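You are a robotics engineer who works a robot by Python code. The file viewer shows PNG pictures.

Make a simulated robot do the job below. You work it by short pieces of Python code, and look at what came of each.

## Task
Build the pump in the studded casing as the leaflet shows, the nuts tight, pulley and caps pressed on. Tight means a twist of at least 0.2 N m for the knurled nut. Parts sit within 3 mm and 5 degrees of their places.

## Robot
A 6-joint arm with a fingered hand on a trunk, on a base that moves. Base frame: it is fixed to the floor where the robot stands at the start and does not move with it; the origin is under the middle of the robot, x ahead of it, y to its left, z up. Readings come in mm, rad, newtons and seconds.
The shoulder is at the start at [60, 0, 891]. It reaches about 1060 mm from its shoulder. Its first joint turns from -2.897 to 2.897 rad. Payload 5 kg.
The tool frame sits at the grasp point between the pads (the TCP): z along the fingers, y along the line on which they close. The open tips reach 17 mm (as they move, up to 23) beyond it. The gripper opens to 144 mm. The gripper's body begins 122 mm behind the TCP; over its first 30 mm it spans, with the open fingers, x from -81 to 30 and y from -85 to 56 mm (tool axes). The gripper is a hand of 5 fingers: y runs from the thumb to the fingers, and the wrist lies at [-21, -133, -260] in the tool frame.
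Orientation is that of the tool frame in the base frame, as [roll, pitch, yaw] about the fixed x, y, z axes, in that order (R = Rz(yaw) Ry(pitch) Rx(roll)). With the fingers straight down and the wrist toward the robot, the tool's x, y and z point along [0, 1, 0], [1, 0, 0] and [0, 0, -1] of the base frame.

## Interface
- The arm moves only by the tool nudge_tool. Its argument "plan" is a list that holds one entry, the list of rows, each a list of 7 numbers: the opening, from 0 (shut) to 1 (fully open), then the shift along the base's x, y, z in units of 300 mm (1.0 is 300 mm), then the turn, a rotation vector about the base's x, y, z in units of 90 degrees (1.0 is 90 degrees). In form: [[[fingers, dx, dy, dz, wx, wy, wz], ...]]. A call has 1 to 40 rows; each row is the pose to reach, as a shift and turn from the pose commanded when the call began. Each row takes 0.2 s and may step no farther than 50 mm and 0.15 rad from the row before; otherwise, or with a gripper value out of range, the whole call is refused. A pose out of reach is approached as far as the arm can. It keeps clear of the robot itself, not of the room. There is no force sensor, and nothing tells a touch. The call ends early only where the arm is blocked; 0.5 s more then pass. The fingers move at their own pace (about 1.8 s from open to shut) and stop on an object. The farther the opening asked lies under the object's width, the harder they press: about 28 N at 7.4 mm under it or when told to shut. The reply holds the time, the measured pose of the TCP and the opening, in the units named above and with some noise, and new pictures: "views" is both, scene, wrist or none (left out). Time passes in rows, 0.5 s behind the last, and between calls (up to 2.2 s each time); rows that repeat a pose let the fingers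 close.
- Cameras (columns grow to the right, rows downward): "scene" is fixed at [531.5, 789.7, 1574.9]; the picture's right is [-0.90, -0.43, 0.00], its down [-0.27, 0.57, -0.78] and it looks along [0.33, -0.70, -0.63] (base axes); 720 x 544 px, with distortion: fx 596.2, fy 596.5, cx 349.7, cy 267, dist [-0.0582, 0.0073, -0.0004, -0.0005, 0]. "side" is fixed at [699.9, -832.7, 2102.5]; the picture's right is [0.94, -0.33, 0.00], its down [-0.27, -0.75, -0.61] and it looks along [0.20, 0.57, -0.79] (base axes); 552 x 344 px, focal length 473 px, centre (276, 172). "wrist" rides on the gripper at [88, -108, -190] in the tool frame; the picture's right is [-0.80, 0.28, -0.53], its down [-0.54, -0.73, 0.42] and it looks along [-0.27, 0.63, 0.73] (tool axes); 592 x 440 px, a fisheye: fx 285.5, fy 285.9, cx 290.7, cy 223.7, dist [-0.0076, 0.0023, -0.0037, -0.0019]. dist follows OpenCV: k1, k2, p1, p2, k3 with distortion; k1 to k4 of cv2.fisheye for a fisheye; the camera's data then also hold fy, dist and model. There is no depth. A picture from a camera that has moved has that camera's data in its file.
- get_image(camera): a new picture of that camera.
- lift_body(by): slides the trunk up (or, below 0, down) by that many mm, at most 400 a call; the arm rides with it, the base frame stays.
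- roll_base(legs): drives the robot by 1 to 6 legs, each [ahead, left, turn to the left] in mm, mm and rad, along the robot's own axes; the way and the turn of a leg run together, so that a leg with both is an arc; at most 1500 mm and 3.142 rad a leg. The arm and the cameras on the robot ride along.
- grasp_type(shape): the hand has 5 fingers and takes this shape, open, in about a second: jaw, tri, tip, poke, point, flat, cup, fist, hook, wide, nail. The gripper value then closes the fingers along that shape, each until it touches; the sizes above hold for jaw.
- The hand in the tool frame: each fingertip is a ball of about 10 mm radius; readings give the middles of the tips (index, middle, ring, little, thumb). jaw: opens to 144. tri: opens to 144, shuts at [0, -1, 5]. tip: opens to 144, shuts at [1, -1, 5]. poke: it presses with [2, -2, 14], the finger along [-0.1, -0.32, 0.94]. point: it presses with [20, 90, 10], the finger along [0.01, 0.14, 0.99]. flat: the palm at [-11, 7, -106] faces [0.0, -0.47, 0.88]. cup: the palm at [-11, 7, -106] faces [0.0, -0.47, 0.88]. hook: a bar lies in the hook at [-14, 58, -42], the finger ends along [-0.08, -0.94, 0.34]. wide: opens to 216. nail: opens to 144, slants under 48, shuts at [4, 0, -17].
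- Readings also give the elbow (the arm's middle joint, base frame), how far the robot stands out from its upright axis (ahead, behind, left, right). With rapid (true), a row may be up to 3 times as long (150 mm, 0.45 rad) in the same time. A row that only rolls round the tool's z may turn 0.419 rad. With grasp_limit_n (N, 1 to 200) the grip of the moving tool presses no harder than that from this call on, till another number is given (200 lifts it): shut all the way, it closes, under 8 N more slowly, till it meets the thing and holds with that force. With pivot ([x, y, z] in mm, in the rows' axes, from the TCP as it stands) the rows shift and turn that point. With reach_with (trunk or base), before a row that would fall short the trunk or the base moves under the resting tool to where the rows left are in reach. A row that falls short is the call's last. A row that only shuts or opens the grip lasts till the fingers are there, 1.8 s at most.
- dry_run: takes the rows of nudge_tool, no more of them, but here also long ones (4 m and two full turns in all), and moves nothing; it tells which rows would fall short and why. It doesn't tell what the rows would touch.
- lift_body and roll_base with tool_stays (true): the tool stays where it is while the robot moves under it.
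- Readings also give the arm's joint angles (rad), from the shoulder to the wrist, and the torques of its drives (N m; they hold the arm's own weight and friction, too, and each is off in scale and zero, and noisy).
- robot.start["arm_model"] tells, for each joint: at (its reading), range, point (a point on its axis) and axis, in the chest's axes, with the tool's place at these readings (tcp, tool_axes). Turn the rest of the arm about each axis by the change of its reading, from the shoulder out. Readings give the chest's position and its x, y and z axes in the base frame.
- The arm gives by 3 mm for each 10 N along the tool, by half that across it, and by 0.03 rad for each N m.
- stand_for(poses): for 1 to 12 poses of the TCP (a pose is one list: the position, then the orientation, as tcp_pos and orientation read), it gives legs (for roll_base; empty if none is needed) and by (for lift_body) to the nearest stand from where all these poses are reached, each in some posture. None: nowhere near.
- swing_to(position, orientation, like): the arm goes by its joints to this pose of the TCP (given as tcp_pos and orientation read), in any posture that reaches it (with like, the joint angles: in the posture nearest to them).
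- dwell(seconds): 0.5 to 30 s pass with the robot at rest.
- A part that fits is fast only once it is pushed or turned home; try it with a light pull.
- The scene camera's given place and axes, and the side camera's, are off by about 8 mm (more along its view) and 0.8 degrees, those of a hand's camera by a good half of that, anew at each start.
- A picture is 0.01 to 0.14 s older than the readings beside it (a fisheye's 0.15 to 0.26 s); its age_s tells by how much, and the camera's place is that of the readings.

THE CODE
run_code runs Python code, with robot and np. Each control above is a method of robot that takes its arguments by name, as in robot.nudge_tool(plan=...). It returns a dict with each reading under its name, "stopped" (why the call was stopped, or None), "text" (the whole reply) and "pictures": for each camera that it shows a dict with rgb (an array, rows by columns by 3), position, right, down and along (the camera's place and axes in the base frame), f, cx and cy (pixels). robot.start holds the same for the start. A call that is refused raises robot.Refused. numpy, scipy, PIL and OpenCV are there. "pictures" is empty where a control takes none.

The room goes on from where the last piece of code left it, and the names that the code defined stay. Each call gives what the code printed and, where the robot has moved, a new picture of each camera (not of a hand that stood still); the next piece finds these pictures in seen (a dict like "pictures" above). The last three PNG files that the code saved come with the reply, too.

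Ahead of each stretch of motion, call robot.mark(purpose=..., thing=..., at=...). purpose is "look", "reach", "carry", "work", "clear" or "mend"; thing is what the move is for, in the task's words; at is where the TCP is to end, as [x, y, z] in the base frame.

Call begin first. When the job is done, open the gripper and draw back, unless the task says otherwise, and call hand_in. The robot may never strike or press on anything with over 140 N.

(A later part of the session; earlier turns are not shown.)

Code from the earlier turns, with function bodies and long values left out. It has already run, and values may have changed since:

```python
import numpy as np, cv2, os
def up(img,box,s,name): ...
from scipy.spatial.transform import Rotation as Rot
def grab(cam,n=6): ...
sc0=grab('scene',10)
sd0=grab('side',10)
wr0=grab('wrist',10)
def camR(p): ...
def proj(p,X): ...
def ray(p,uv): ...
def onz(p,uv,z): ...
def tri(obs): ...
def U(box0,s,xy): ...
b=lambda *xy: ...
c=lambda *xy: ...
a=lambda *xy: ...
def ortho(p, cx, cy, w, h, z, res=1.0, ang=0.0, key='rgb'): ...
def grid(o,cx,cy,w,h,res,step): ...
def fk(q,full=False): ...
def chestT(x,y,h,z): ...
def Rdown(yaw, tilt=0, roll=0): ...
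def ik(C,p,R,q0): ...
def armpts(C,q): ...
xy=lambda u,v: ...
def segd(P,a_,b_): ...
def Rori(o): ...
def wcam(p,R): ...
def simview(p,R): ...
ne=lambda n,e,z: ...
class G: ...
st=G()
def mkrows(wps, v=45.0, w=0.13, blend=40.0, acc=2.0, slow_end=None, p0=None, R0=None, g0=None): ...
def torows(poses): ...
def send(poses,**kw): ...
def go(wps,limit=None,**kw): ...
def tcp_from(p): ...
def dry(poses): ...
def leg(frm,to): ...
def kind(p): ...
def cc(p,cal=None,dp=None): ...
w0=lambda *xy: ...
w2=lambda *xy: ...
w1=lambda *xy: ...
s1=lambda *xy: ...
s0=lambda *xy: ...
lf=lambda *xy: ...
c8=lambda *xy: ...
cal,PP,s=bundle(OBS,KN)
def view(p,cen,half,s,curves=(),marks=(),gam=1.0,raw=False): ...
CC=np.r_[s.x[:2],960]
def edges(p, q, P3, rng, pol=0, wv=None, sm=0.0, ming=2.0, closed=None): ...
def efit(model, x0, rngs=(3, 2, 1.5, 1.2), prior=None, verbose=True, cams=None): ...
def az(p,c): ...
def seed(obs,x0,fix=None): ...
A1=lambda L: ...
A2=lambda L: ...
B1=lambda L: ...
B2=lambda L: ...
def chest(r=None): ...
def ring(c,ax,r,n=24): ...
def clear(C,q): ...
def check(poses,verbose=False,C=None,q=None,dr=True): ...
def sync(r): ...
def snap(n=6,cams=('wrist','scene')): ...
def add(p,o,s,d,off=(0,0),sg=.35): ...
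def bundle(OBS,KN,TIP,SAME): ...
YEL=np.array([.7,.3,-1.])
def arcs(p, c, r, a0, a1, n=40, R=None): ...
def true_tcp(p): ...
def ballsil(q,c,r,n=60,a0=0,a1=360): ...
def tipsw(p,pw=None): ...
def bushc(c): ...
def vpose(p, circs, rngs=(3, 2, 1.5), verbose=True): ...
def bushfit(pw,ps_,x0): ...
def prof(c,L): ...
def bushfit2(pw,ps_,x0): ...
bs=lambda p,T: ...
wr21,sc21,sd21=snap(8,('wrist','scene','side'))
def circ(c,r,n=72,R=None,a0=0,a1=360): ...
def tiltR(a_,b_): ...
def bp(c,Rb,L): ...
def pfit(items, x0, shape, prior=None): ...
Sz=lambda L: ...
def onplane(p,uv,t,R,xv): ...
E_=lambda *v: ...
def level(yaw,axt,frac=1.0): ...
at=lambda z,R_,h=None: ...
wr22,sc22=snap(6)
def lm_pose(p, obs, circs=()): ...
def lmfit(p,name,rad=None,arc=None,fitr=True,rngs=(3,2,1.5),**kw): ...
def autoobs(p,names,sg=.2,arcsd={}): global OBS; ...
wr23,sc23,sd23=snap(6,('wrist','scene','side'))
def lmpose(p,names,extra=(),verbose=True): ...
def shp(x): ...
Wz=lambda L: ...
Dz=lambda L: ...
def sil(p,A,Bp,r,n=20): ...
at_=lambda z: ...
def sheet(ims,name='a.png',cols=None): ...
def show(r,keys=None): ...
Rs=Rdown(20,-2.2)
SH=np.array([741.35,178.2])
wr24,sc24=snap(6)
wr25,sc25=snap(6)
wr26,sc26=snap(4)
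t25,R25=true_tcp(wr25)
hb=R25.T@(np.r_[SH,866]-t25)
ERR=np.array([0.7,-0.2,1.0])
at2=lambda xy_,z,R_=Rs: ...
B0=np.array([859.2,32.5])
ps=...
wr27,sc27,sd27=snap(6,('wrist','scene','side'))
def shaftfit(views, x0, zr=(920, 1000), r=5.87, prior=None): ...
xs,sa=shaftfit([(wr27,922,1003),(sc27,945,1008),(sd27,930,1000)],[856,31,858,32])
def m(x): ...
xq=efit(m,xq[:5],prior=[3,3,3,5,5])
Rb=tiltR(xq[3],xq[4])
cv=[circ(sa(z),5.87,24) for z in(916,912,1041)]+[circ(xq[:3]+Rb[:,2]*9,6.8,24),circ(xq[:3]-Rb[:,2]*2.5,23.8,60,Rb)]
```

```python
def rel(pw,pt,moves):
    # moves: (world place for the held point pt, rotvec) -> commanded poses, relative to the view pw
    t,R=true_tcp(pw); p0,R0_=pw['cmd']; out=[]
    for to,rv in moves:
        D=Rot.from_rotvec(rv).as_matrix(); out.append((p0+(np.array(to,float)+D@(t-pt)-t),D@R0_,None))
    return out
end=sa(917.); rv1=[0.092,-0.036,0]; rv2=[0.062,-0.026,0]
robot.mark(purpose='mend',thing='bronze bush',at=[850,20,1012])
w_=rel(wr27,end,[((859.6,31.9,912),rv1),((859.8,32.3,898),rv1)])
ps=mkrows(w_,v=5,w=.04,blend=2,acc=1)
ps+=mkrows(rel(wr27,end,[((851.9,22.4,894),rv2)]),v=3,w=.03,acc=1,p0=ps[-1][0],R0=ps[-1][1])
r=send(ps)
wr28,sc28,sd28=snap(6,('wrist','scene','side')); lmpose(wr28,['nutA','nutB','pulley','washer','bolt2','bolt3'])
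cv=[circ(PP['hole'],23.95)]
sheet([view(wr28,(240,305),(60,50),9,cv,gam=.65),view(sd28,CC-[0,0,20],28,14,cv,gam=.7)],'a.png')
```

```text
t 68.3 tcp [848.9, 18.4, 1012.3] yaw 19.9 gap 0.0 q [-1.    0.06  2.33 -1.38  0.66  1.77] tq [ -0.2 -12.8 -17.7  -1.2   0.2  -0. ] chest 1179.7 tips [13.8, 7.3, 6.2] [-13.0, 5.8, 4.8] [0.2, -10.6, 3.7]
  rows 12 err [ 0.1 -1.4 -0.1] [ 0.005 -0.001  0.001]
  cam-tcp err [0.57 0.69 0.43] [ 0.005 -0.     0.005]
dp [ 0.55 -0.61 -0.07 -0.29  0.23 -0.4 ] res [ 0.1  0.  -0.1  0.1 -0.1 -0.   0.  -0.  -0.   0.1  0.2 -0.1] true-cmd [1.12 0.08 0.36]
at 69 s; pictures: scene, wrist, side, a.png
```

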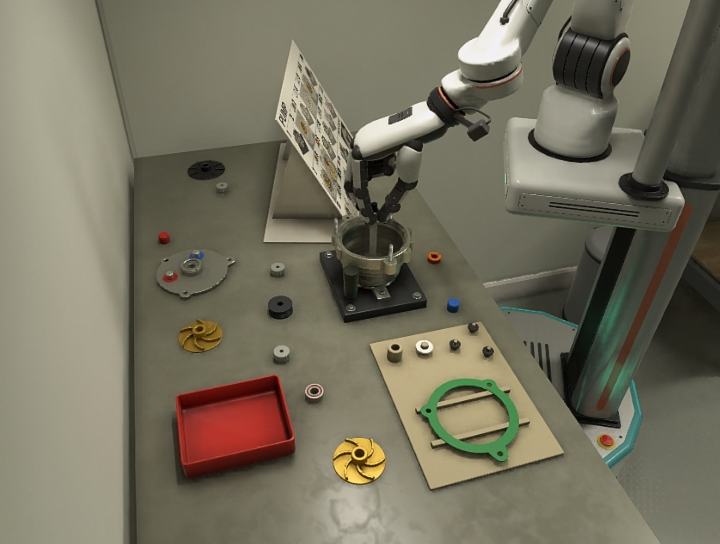

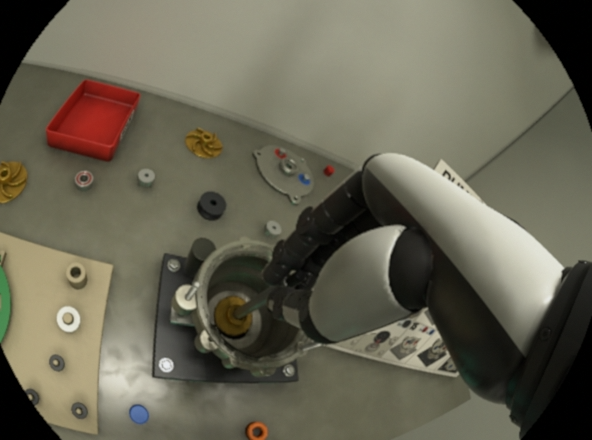

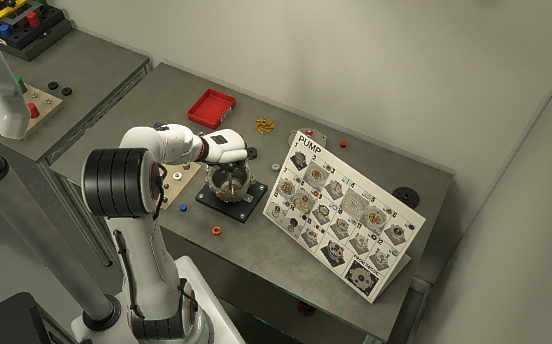

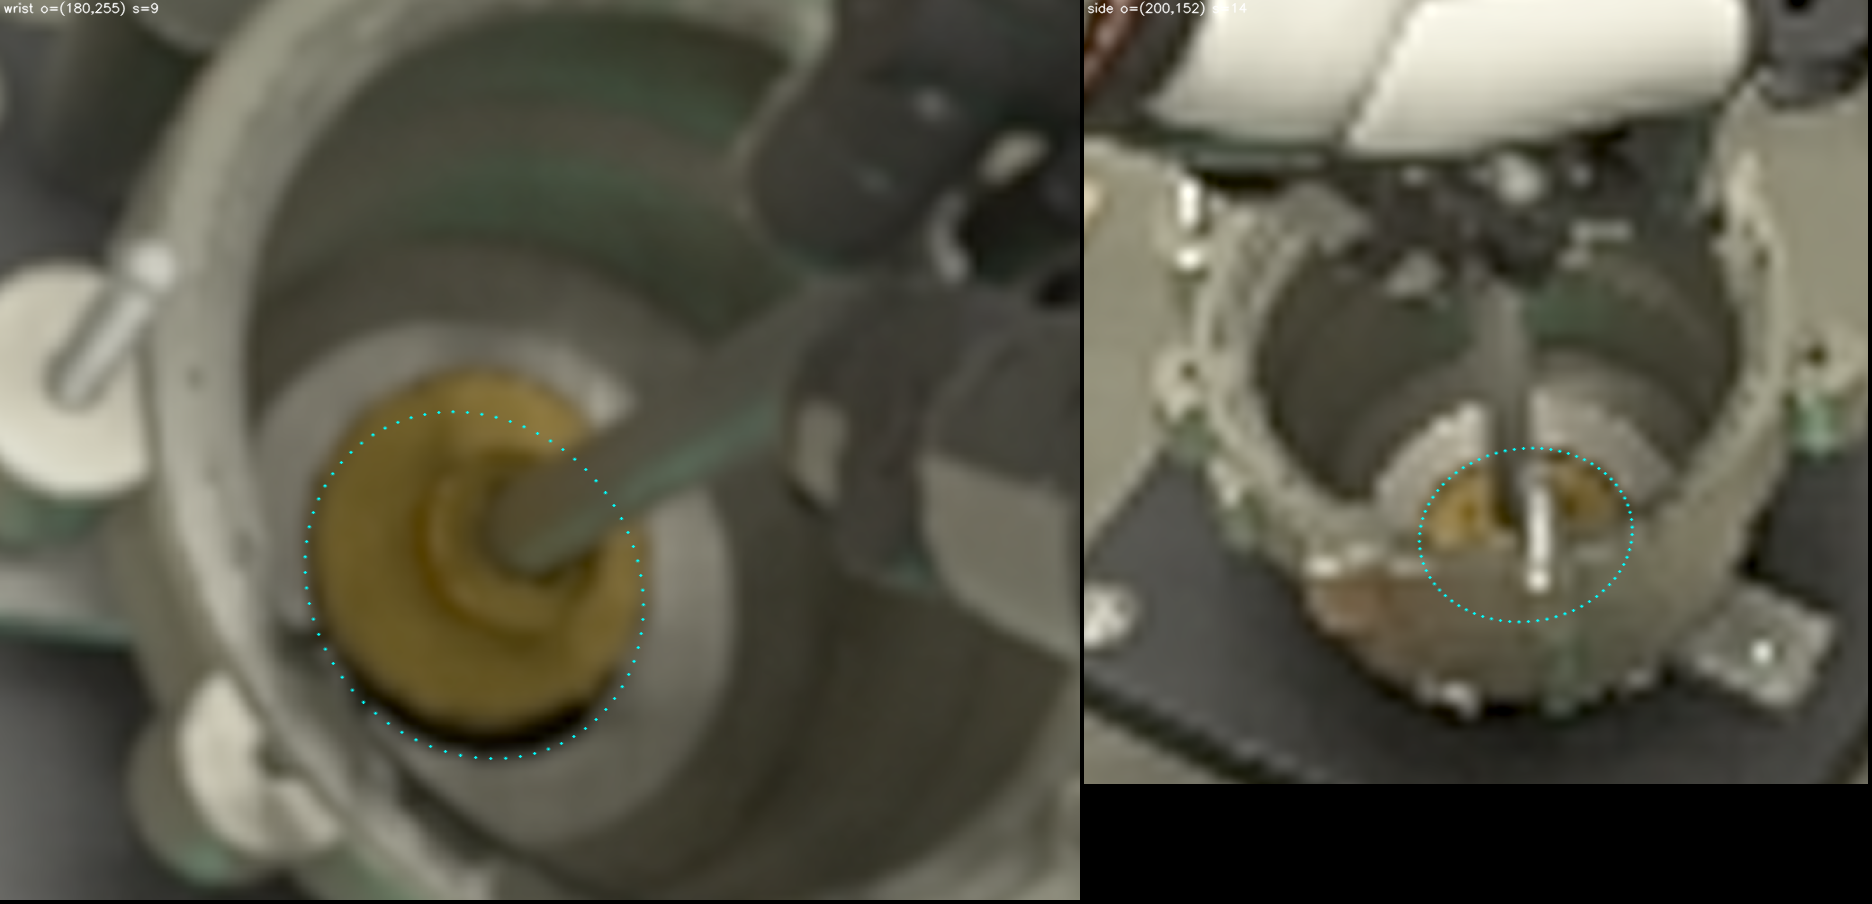

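```python
xs,sa=shaftfit([(wr28,905,980),(sc28,945,985),(sd28,915,965)],[853,23.5,852.5,23])
def m(x):
    Rb=tiltR(x[3],x[4]); h=lambda d:x[:3]+Rb[:,2]*d
    return [dict(p=wr28,P=arcs(wr28,h(-2.5),23.8,-135,135,60,R=Rb),wv=YEL),dict(p=wr28,P=arcs(wr28,h(9),12,-60,100,16,R=Rb),w=.5),dict(p=sd28,P=arcs(sd28,h(-1),23.8,100,160,10,R=Rb),wv=YEL),dict(p=sd28,P=arcs(sd28,h(-1),23.8,215,260,10,R=Rb),wv=YEL)]
xq=efit(m,[855,23.5,891,0,-5],prior=[3,3,3,8,8]); Rb=tiltR(xq[3],xq[4]); print('bore top',xq[:3]+Rb[:,2]*9,'shaft at 900',sa(900),'at 1010',sa(1010))
cv=[circ(sa(z),5.87,24) for z in(900,1018)]+bp(xq[:3],Rb,[(12,9),(23.8,-2.5)])
sheet([view(wr28,(240,305),(55,40),10,cv,gam=.65),view(sc28,sa(970),(22,50),8,cv,gam=.7),view(sd28,sa(930),(12,25),16,cv,gam=.7)],'a.png')
```

```text
fit [851.56  25.3  851.12  22.47] +- [0.54 0.39 0.62 0.9 ] n [20, 21, 24, 24, 22, 24] med 0.203
fit [856.85  25.34 890.68  11.43 -10.47] +- [0.18 0.07 0.4  1.04 1.24] n [60, 15, 0, 10] med 0.064
bore top [855.908  24.312 899.57 ] shaft at 900 [851.673  26.003 900.   ] at 1010 [ 851.061   22.117 1010.   ]
at 69 s; pictures: a.png
```

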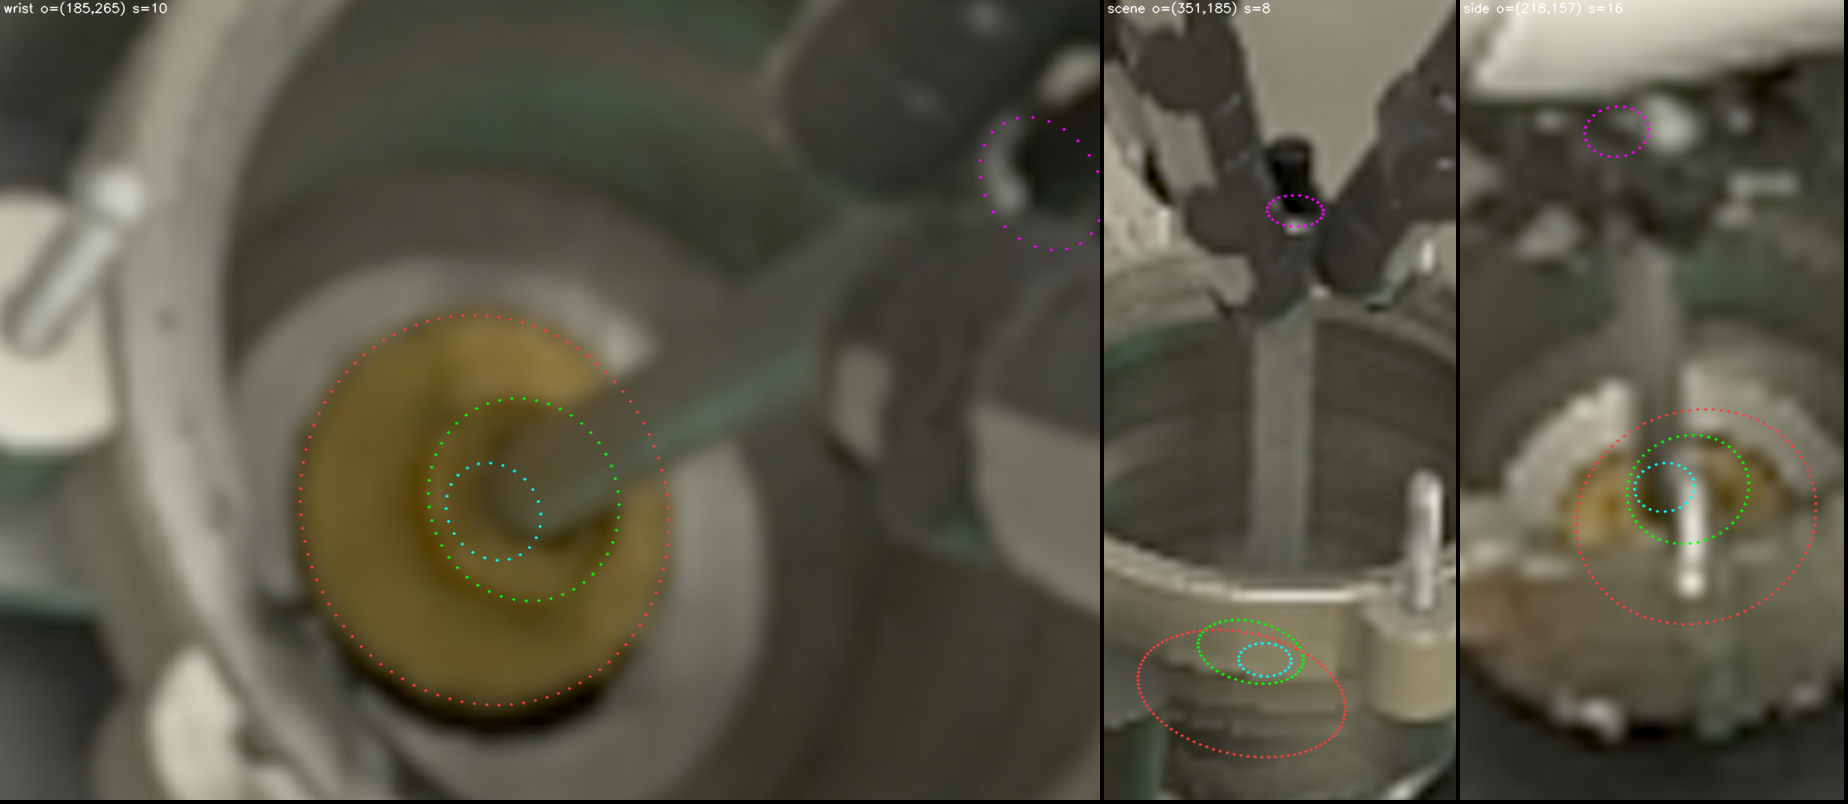

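```python
robot.mark(purpose='carry',thing='shaft',at=[850,20,997])
r=go([(st.p+[0.6,0.5,-15],None,None)],v=4,acc=1)
wr29,sc29,sd29=snap(6,('wrist','scene','side')); lmpose(wr29,['nutA','nutB','pulley','washer','bolt2','bolt3'])
xs,sa=shaftfit([(wr29,902,965),(sc29,945,972),(sd29,915,950)],[852.5,23,852.5,23])
def m(x):
    Rb=tiltR(x[3],x[4]); h=lambda d:x[:3]+Rb[:,2]*d
    return [dict(p=wr29,P=arcs(wr29,h(-1),23.6,-135,135,60,R=Rb),wv=YEL),dict(p=wr29,P=arcs(wr29,h(9),12,-100,100,24,R=Rb),w=.5),dict(p=sd29,P=arcs(sd29,h(-1),23.8,100,160,10,R=Rb),wv=YEL),dict(p=sd29,P=arcs(sd29,h(-1),23.8,215,260,10,R=Rb),wv=YEL)]
xq=efit(m,[852.5,23.1,887,0,0],prior=[3,3,3,8,8]); Rb=tiltR(xq[3],xq[4])
cv=[circ(sa(z),5.87,24) for z in(897,1004)]+bp(xq[:3],Rb,[(12,9),(23.6,-1)])
sheet([view(wr29,(245,300),(55,40),10,cv,gam=.65),view(sc29,sa(970),(22,50),8,cv,gam=.7),view(sd29,sa(930),(12,25),16,cv,gam=.7)],'a.png')
```

```text
t 70.0 tcp [851.3, 21.3, 998.6] yaw 19.8 gap 0.0 q [-1.    0.09  2.33 -1.44  0.64  1.84] tq [ -0.8 -12.1 -16.5  -1.1   0.2   0. ] chest 1179.8 tips [13.8, 7.3, 6.2] [-13.0, 5.8, 4.8] [0.2, -10.6, 3.7]
  rows 5 err [1.9 1.  1.2] [ 0.006  0.001 -0.   ]
  cam-tcp err [-0.04  0.29  3.03] [ 0.006 -0.001  0.003]
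dp [ 1.08  0.33 -1.68 -0.1   0.3  -0.2 ] res [-0.   0.  -0.1 -0.  -0.1 -0.   0.  -0.2  0.  -0.1  0.2  1.8] true-cmd [1.04 0.62 1.36]
fit [852.14  23.09 853.49  22.55] +- [0.41 0.26 0.67 0.79] n [23, 19, 24, 24, 23, 24] med 0.165
fit [852.92  22.26 886.76   2.86   5.01] +- [0.26 0.13 0.59 1.73 1.64] n [60, 24, 10, 10] med 0.121
at 70 s; pictures: scene, wrist, side, a.png
```

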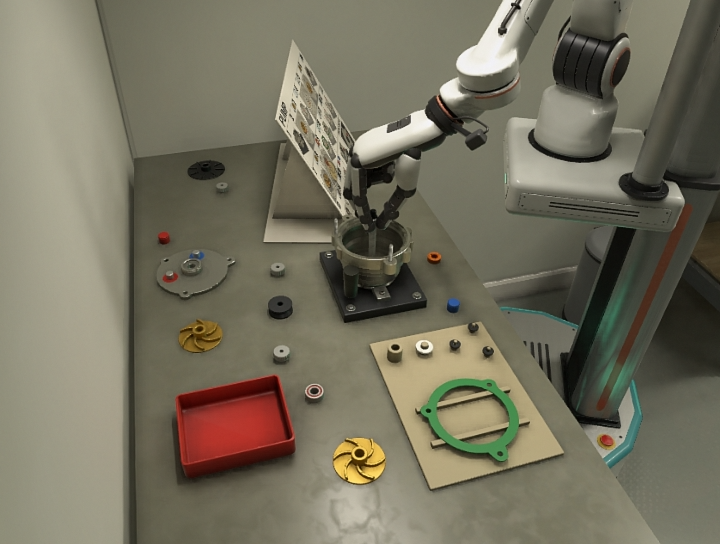

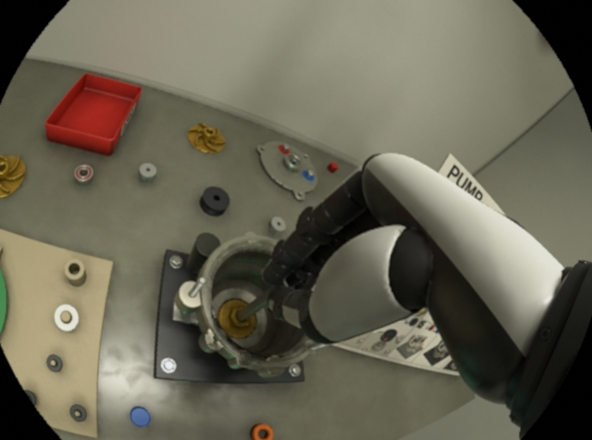

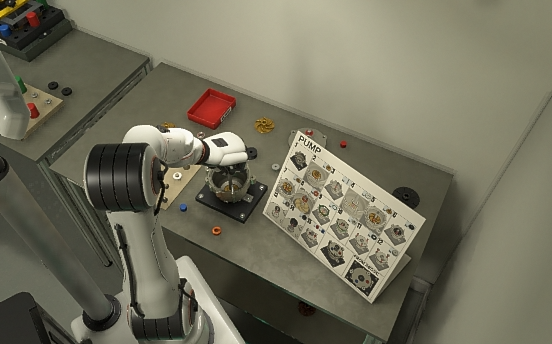

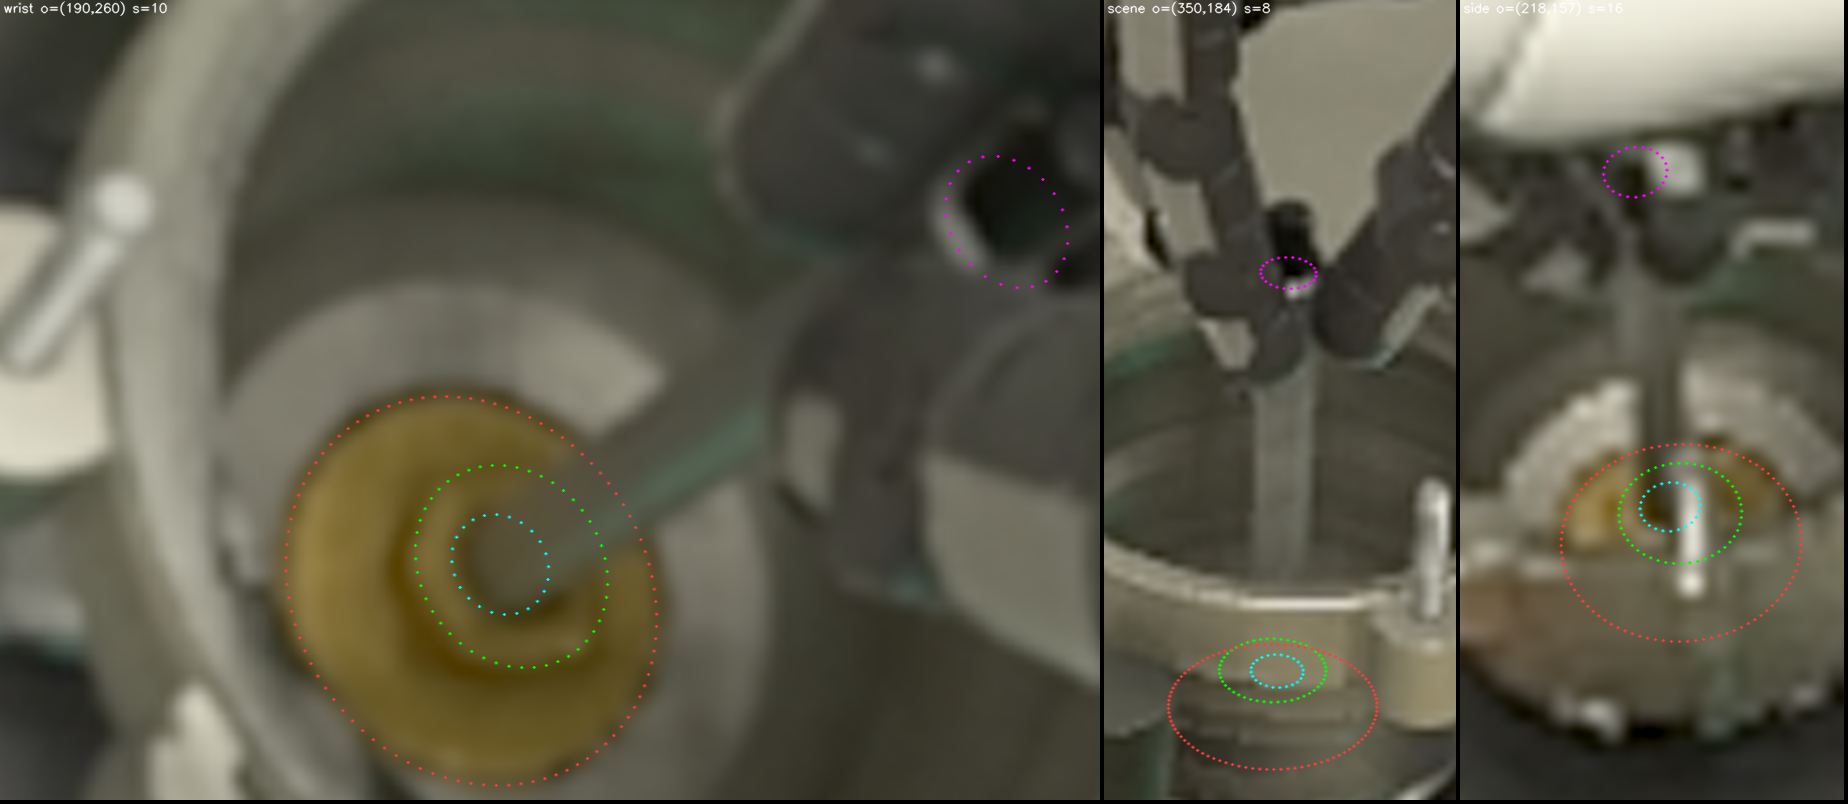

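```python
robot.mark(purpose='clear',thing='shaft',at=[850,20,1050])
Rw=Rdown(-15,-2.2); WW=PP['washer'][:2].copy()
ps=[(st.p,st.R,8.),(st.p,st.R,20.),(st.p,st.R,32.)]+mkrows([(st.p+[0,0,52],None,38)],v=25,g0=32.,acc=1.5)
r=send(ps)
wr30,sc30,sd30=snap(6,('wrist','scene','side')); lmpose(wr30,['nutA','nutB','pulley','washer','bolt2','bolt3'])
xs,sa=shaftfit([(wr30,902,1000),(sc30,945,1000),(sd30,915,985)],[852.5,23,852.5,23])
cv=[circ(sa(z),r_,24) for z,r_ in((896,5.87),(1003.5,5.87),(1018.5,4.7))]
sheet([view(wr30,(240,305),(55,40),10,cv,gam=.65),view(sc30,sa(990),(22,50),8,cv,gam=.7),view(sd30,sa(950),(12,25),16,cv,gam=.7)],'a.png')
```

```text
t 72.8 tcp [850.7, 21.2, 1050.3] yaw 19.7 gap 37.3 q [-0.99 -0.01  2.29 -1.25  0.71  1.58] tq [ -0.9 -11.4 -18.6  -1.3  -0.2  -0. ] chest 1179.7 tips [14.0, 29.0, 6.1] [-12.3, 29.0, 6.5] [-1.4, -30.7, 4.9]
  rows 7 err [1.3 0.9 0.9] [ 0.004  0.002 -0.001]
  cam-tcp err [ 0.91 -0.12  1.49] [0.003 0.    0.004]
dp [ 1.14  0.97 -2.13  0.28 -0.23  0.16] res [ 0.1  0.1 -0.3  0.  -0.1 -0.   0.2 -0.  -0.1 -0.   0.1 -0. ] true-cmd [ 2.05  0.84 -0.65]
fit [852.24  22.81 852.53  22.95] +- [0.29 0.18 0.23 0.21] n [22, 22, 24, 23, 24, 22] med 0.123
at 73 s; pictures: scene, wrist, side, a.png
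```

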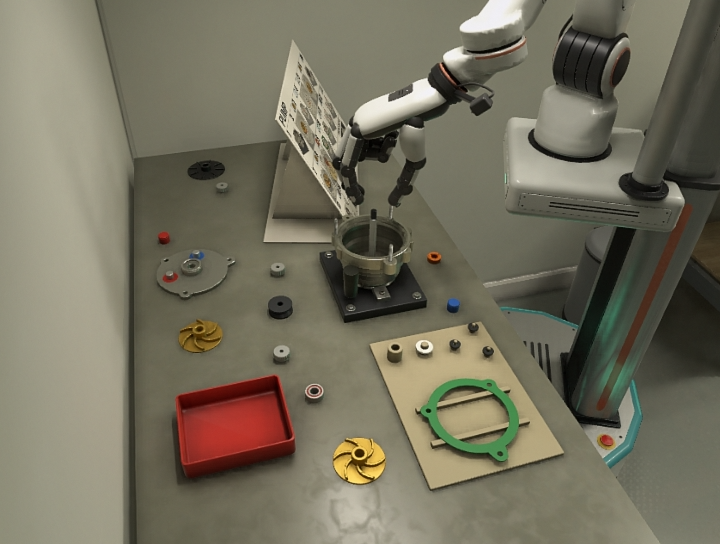

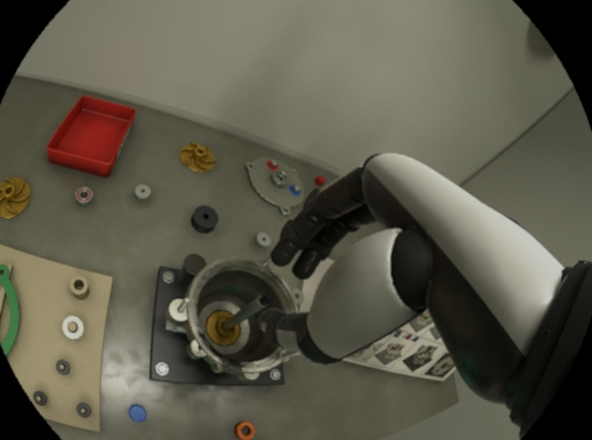

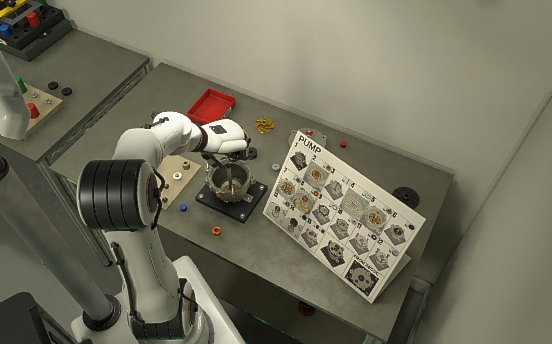

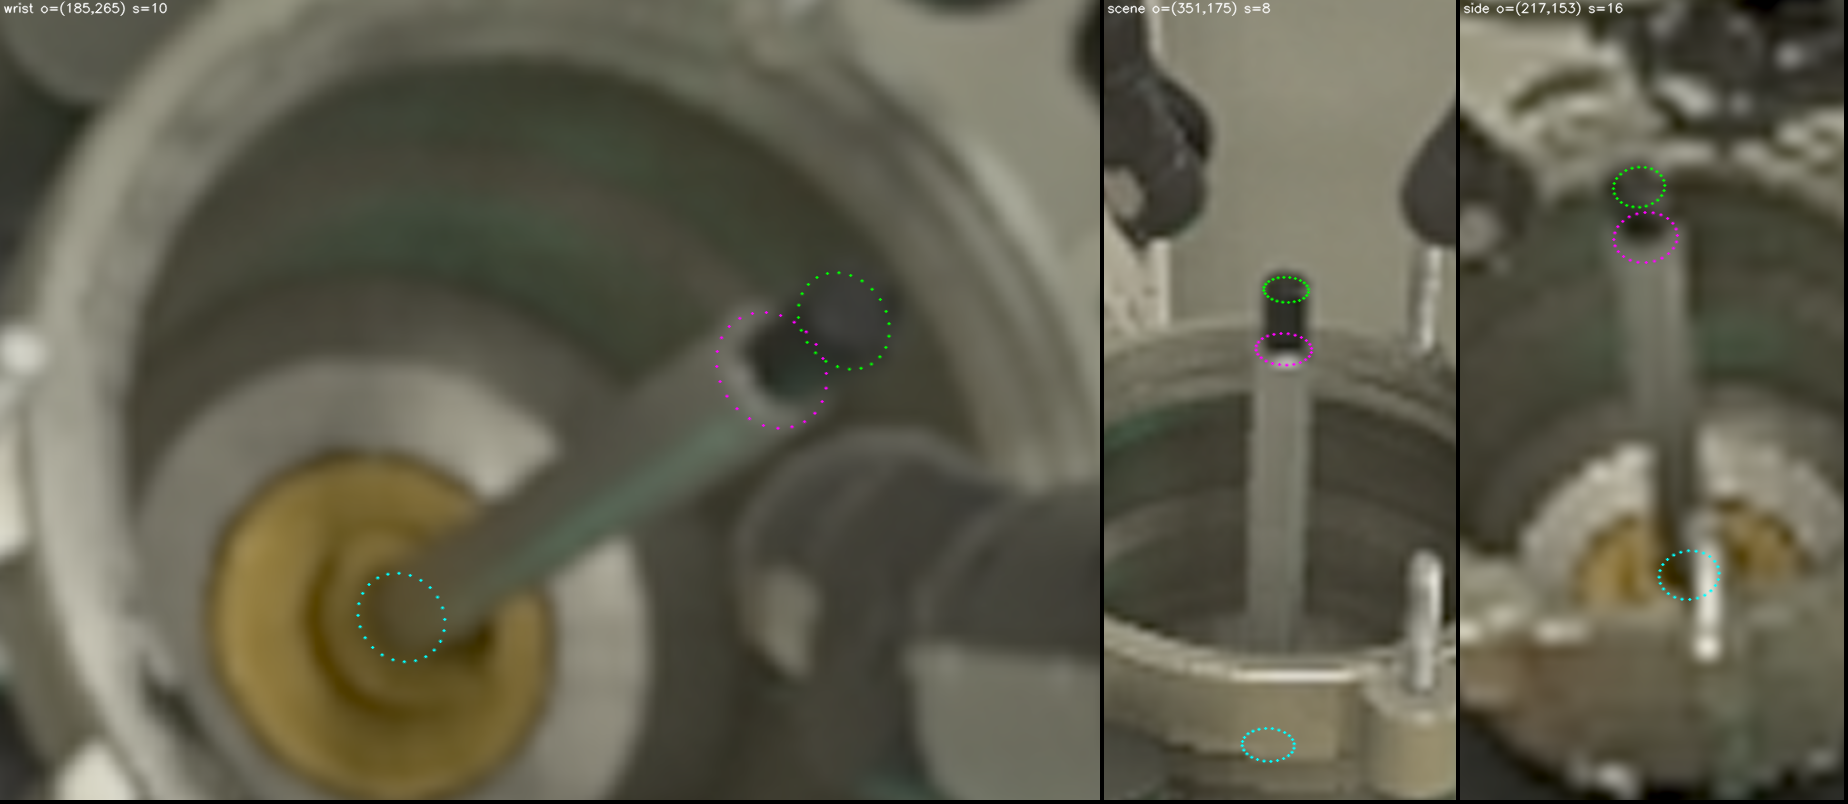

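```python
def discfit(views,x0,near=(-70,70),far=(110,250),**kw):
    # x: x,y,ztop,r,zbottom
    def m(x):
        return [dict(p=p,P=arcs(p,[x[0],x[1],x[2]],x[3],*far,20),**kw) for p in views]+[dict(p=p,P=arcs(p,[x[0],x[1],x[4]],x[3],*near,20),**kw) for p in views]
    return efit(m,x0,(2,1.5,1))
xw=discfit([wr21,wr22,wr24,wr25,wr27,wr29,sc0,sd0],[*WW,879,14,877])
for n in('bw1','bw2','bw3'):
    x=discfit([wr21,wr24,wr27,wr28,sc0,wr0] if n!='bw3' else [wr21,wr27,sc0,wr0],[*PP[n][:2],876.5,8.5,875]); PP[n+'fit']=x
cv=[circ([xw[0],xw[1],xw[2]],xw[3],36),circ([xw[0],xw[1],xw[4]],xw[3],36),circ([xw[0],xw[1],882],5.5,18)]
x=PP['bw1fit']; cv2_=[circ([x[0],x[1],x[2]],x[3],24),circ([x[0],x[1],x[4]],x[3],24),circ([x[0],x[1],882],2.5,12)]
sheet([view(wr25,xw[:3],22,11,cv),view(sc0,xw[:3],15,16,cv),view(wr25,x[:3],16,15,cv2_),view(sc0,x[:3],10,24,cv2_)],'a.png')
```

```text
fit [703.72 145.05 878.31  13.89 877.68] +- [0.03 0.03 0.15 0.04 0.18] n [20, 20, 20, 20, 20, 20, 20, 20, 20, 20, 20, 20, 20, 20, 20, 20] med 0.088
fit [661.69 117.1  877.93   9.01 874.68] +- [0.05 0.04 0.23 0.06 0.31] n [20, 20, 20, 20, 20, 20, 20, 20, 20, 20, 14, 20] med 0.103
fit [646.57  66.16 877.59   9.1  874.92] +- [0.05 0.05 0.21 0.06 0.27] n [20, 19, 20, 20, 19, 20, 20, 19, 20, 20, 15, 20] med 0.109
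fit [609.37 108.21 878.77   8.55 871.74] +- [0.1  0.1  0.4  0.14 0.59] n [20, 12, 20, 20, 20, 20, 20, 20] med 0.146
scaled 0.979381443298969
at 73 s; pictures: a.png
```

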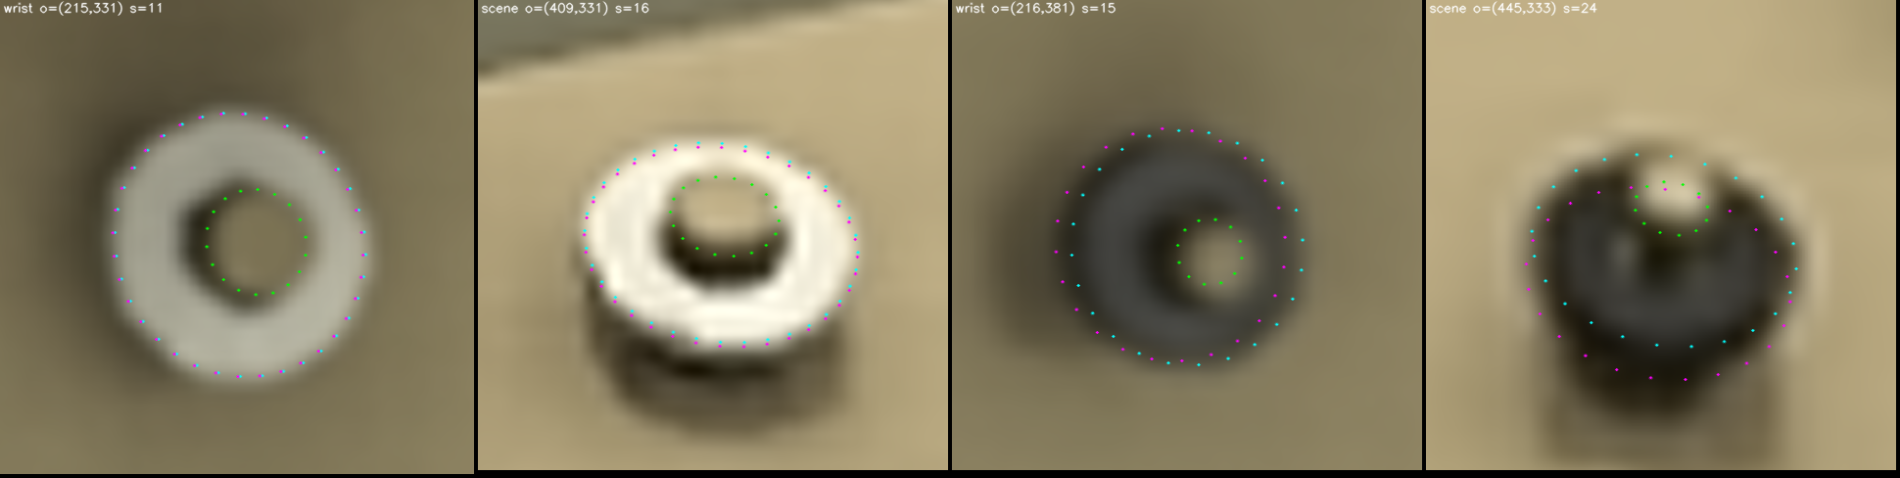

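```python
WW=xw[:2]; ERR=np.array([0.9,0.0,0.8])
robot.mark(purpose='reach',thing='white washer',at=[702,146,882])
tgt=np.r_[WW,876.8]-Rw@[0,2.2,5.2]-ERR
ps=mkrows([((770,100,1050),Rdown(0,-2.2),None),(tgt+[0,0,70],Rw,32),(tgt,Rw,30)],v=40,blend=[50,30],slow_end=(8,7)); check(ps,dr=False)
print([p.round(0).tolist() for p,_,_ in ps])
r=send(ps+[ps[-1]])
wr31,sc31=snap(6)
def tipz(p,pw=None): T_=tipsw(p,pw); print('tips',T_[[0,1,4]].round(1).tolist()); return T_
sheet([view(wr31,(280,285),50,8,gam=.7),view(sc31,np.r_[WW,890],33,12,gam=.7)],'a.png')
```

```text
n 13 min clear [282 114 357] max dq 0.18 min|q6| 0.76 q end [-1.38  0.76  0.    1.62 -1.09  1.34  1.97]
[[843.0, 27.0, 1049.0], [823.0, 47.0, 1050.0], [797.0, 73.0, 1049.0], [770.0, 97.0, 1039.0], [747.0, 115.0, 1017.0], [727.0, 129.0, 988.0], [708.0, 141.0, 958.0], [701.0, 145.0, 928.0], [701.0, 146.0, 908.0], [701.0, 146.0, 896.0], [701.0, 146.0, 888.0], [701.0, 146.0, 883.0], [701.0, 146.0, 881.0]]
t 76.1 tcp [701.3, 146.7, 884.4] yaw -15.1 gap 29.5 q [-1.38  0.75  1.63 -1.09  1.34  1.97] tq [ -0.2 -17.2 -11.2  -1.1   0.4  -0. ] chest 1180.2 tips [11.8, 24.3, 6.1] [-12.6, 25.1, 5.6] [0.1, -26.9, 4.0]
  rows 14 err [0.8 1.  3.3] [ 0.004  0.005 -0.001]
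  cam-tcp err [-0.02  2.02  3.68] [0.006 0.004 0.003]
at 76 s; pictures: scene, wrist, side, a.png
```

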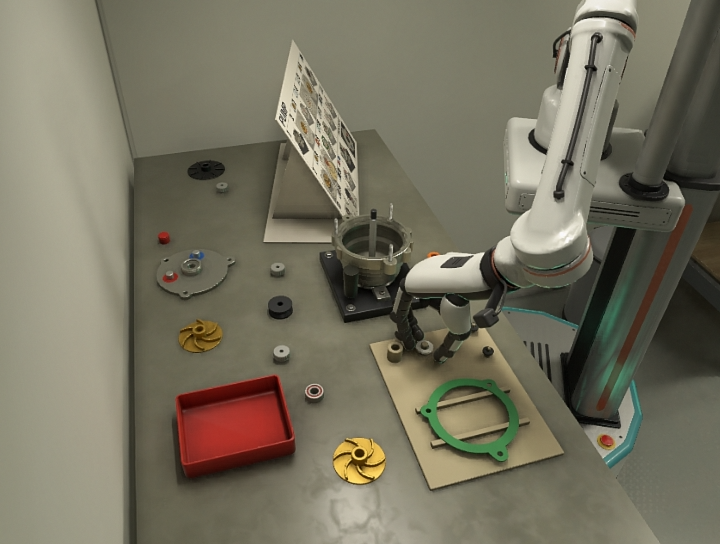

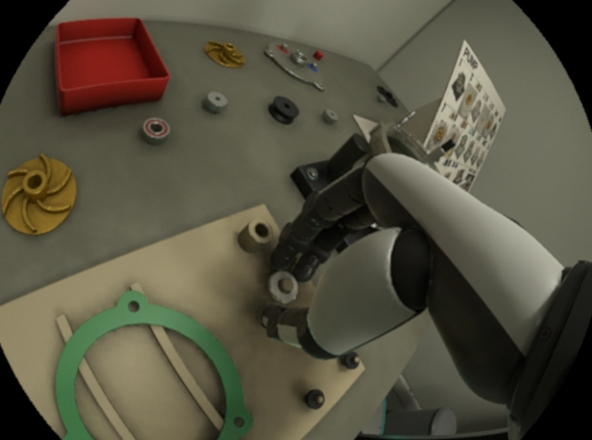

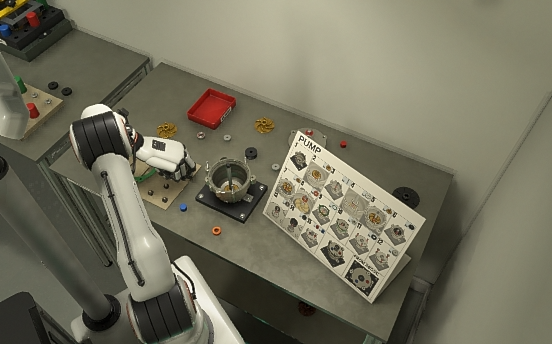

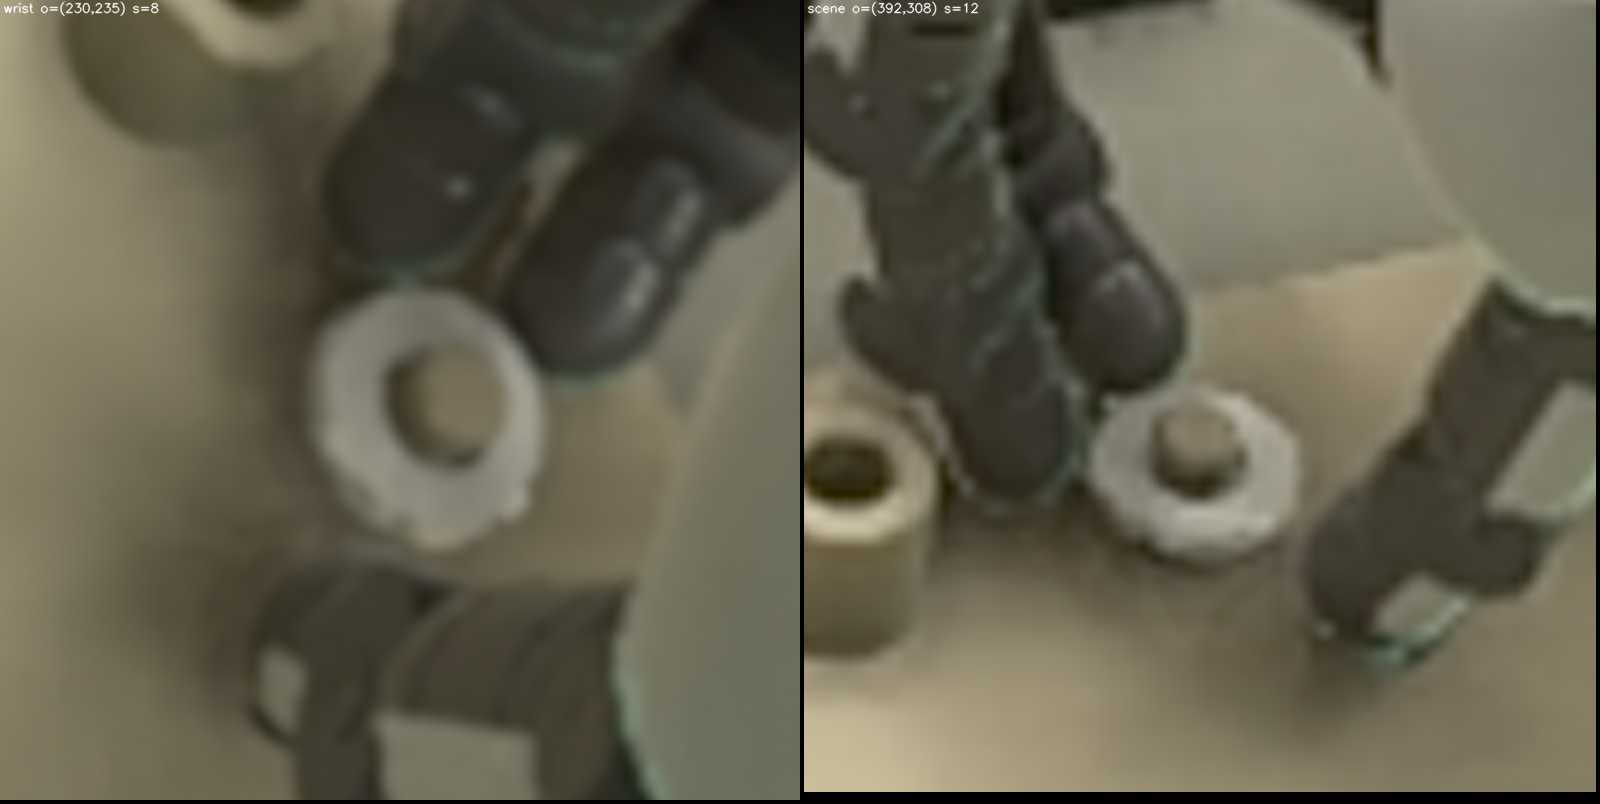

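```python
p_=st.p+[0.1,-0.8,2.3]
r=send([(p_,st.R,27.)]+[(p_,st.R,0.)]*5,grasp_limit_n=4)
wr32,=snap(4,('wrist',))
robot.mark(purpose='carry',thing='white washer',at=[851,24,955])
r=go([(st.p+[0,0,12],None,None)],v=6,acc=1)
wr33,sc33=snap(6)
sheet([view(wr32,(283,287),32,9,gam=.7),view(wr33,(283,287),32,9,gam=.7),view(sc33,np.r_[WW,888],24,12,gam=.7)],'a.png')
```

```text
t 77.8 tcp [700.4, 145.3, 884.6] yaw -15.1 gap 19.1 q [-1.38  0.75  1.63 -1.1   1.34  1.97] tq [ -0.7 -18.1 -13.2  -1.    0.4  -0.1] chest 1180.1 tips [12.3, 20.5, 5.5] [-12.2, 21.0, 5.1] [-0.3, -21.1, 4.4]
  rows 6 err [-0.2  0.4  1.2] [ 0.004 -0.001 -0.002]
  cam-tcp err [0.32 1.08 2.15] [ 0.004 -0.002  0.002]
t 79.1 tcp [701.6, 144.7, 896.2] yaw -15.1 gap 15.8 q [-1.38  0.73  1.64 -1.1   1.36  1.96] tq [  1.8 -20.6 -14.3  -1.7   0.6  -0. ] chest 1180.1 tips [12.7, 15.8, 4.6] [-12.7, 16.0, 5.5] [0.0, -16.1, 2.7]
  rows 4 err [ 1.  -0.2  0.8] [ 0.001 -0.003 -0.002]
  cam-tcp err [1.22 0.41 1.46] [ 0.001 -0.001  0.002]
at 84 s; pictures: scene, wrist, side, a.png
```

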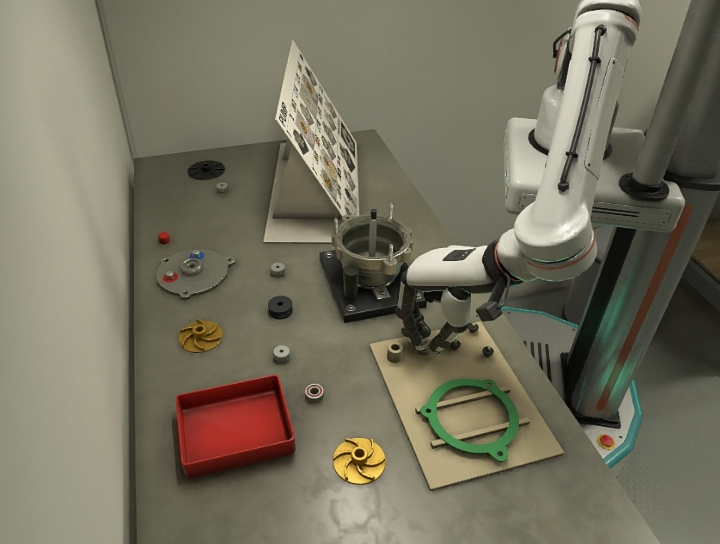

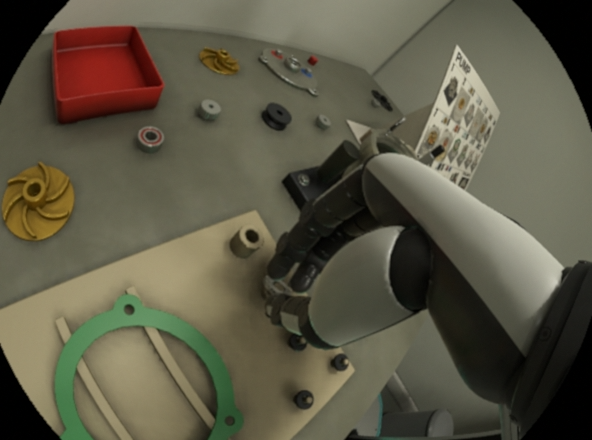

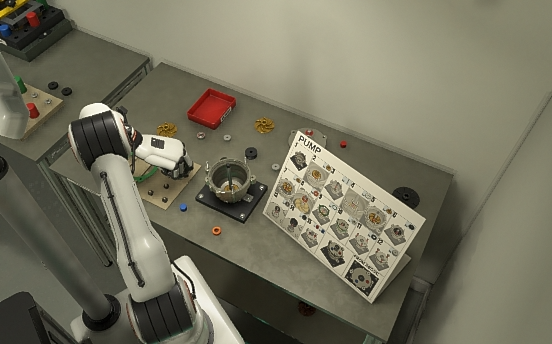

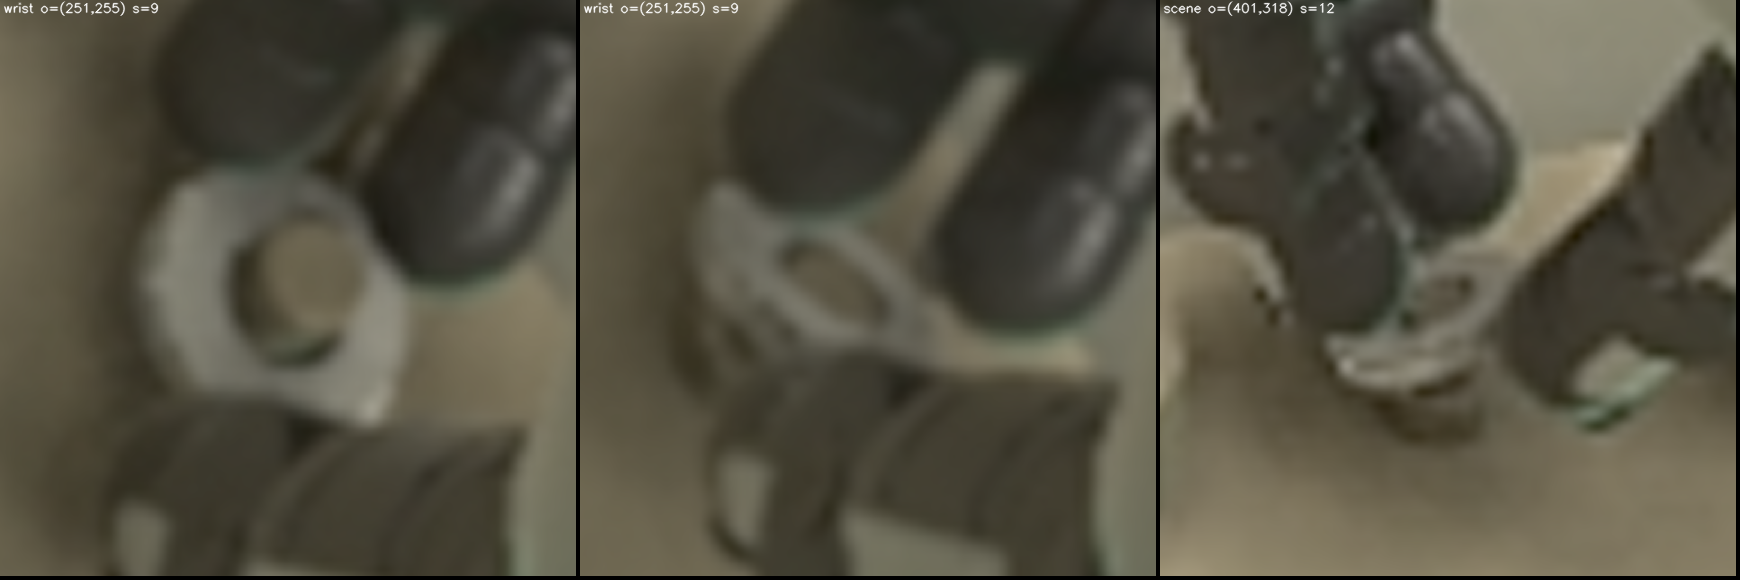

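```python
wr34,sc34=snap(6)
sheet([view(wr34,(275,290),40,10,gam=.6),view(sc34,np.r_[WW,885],30,13,gam=.6)],'a.png')
```

```text
cam-tcp err [1.21 0.41 1.45] [ 0.001 -0.001  0.002]
at 91 s; pictures: a.png
```

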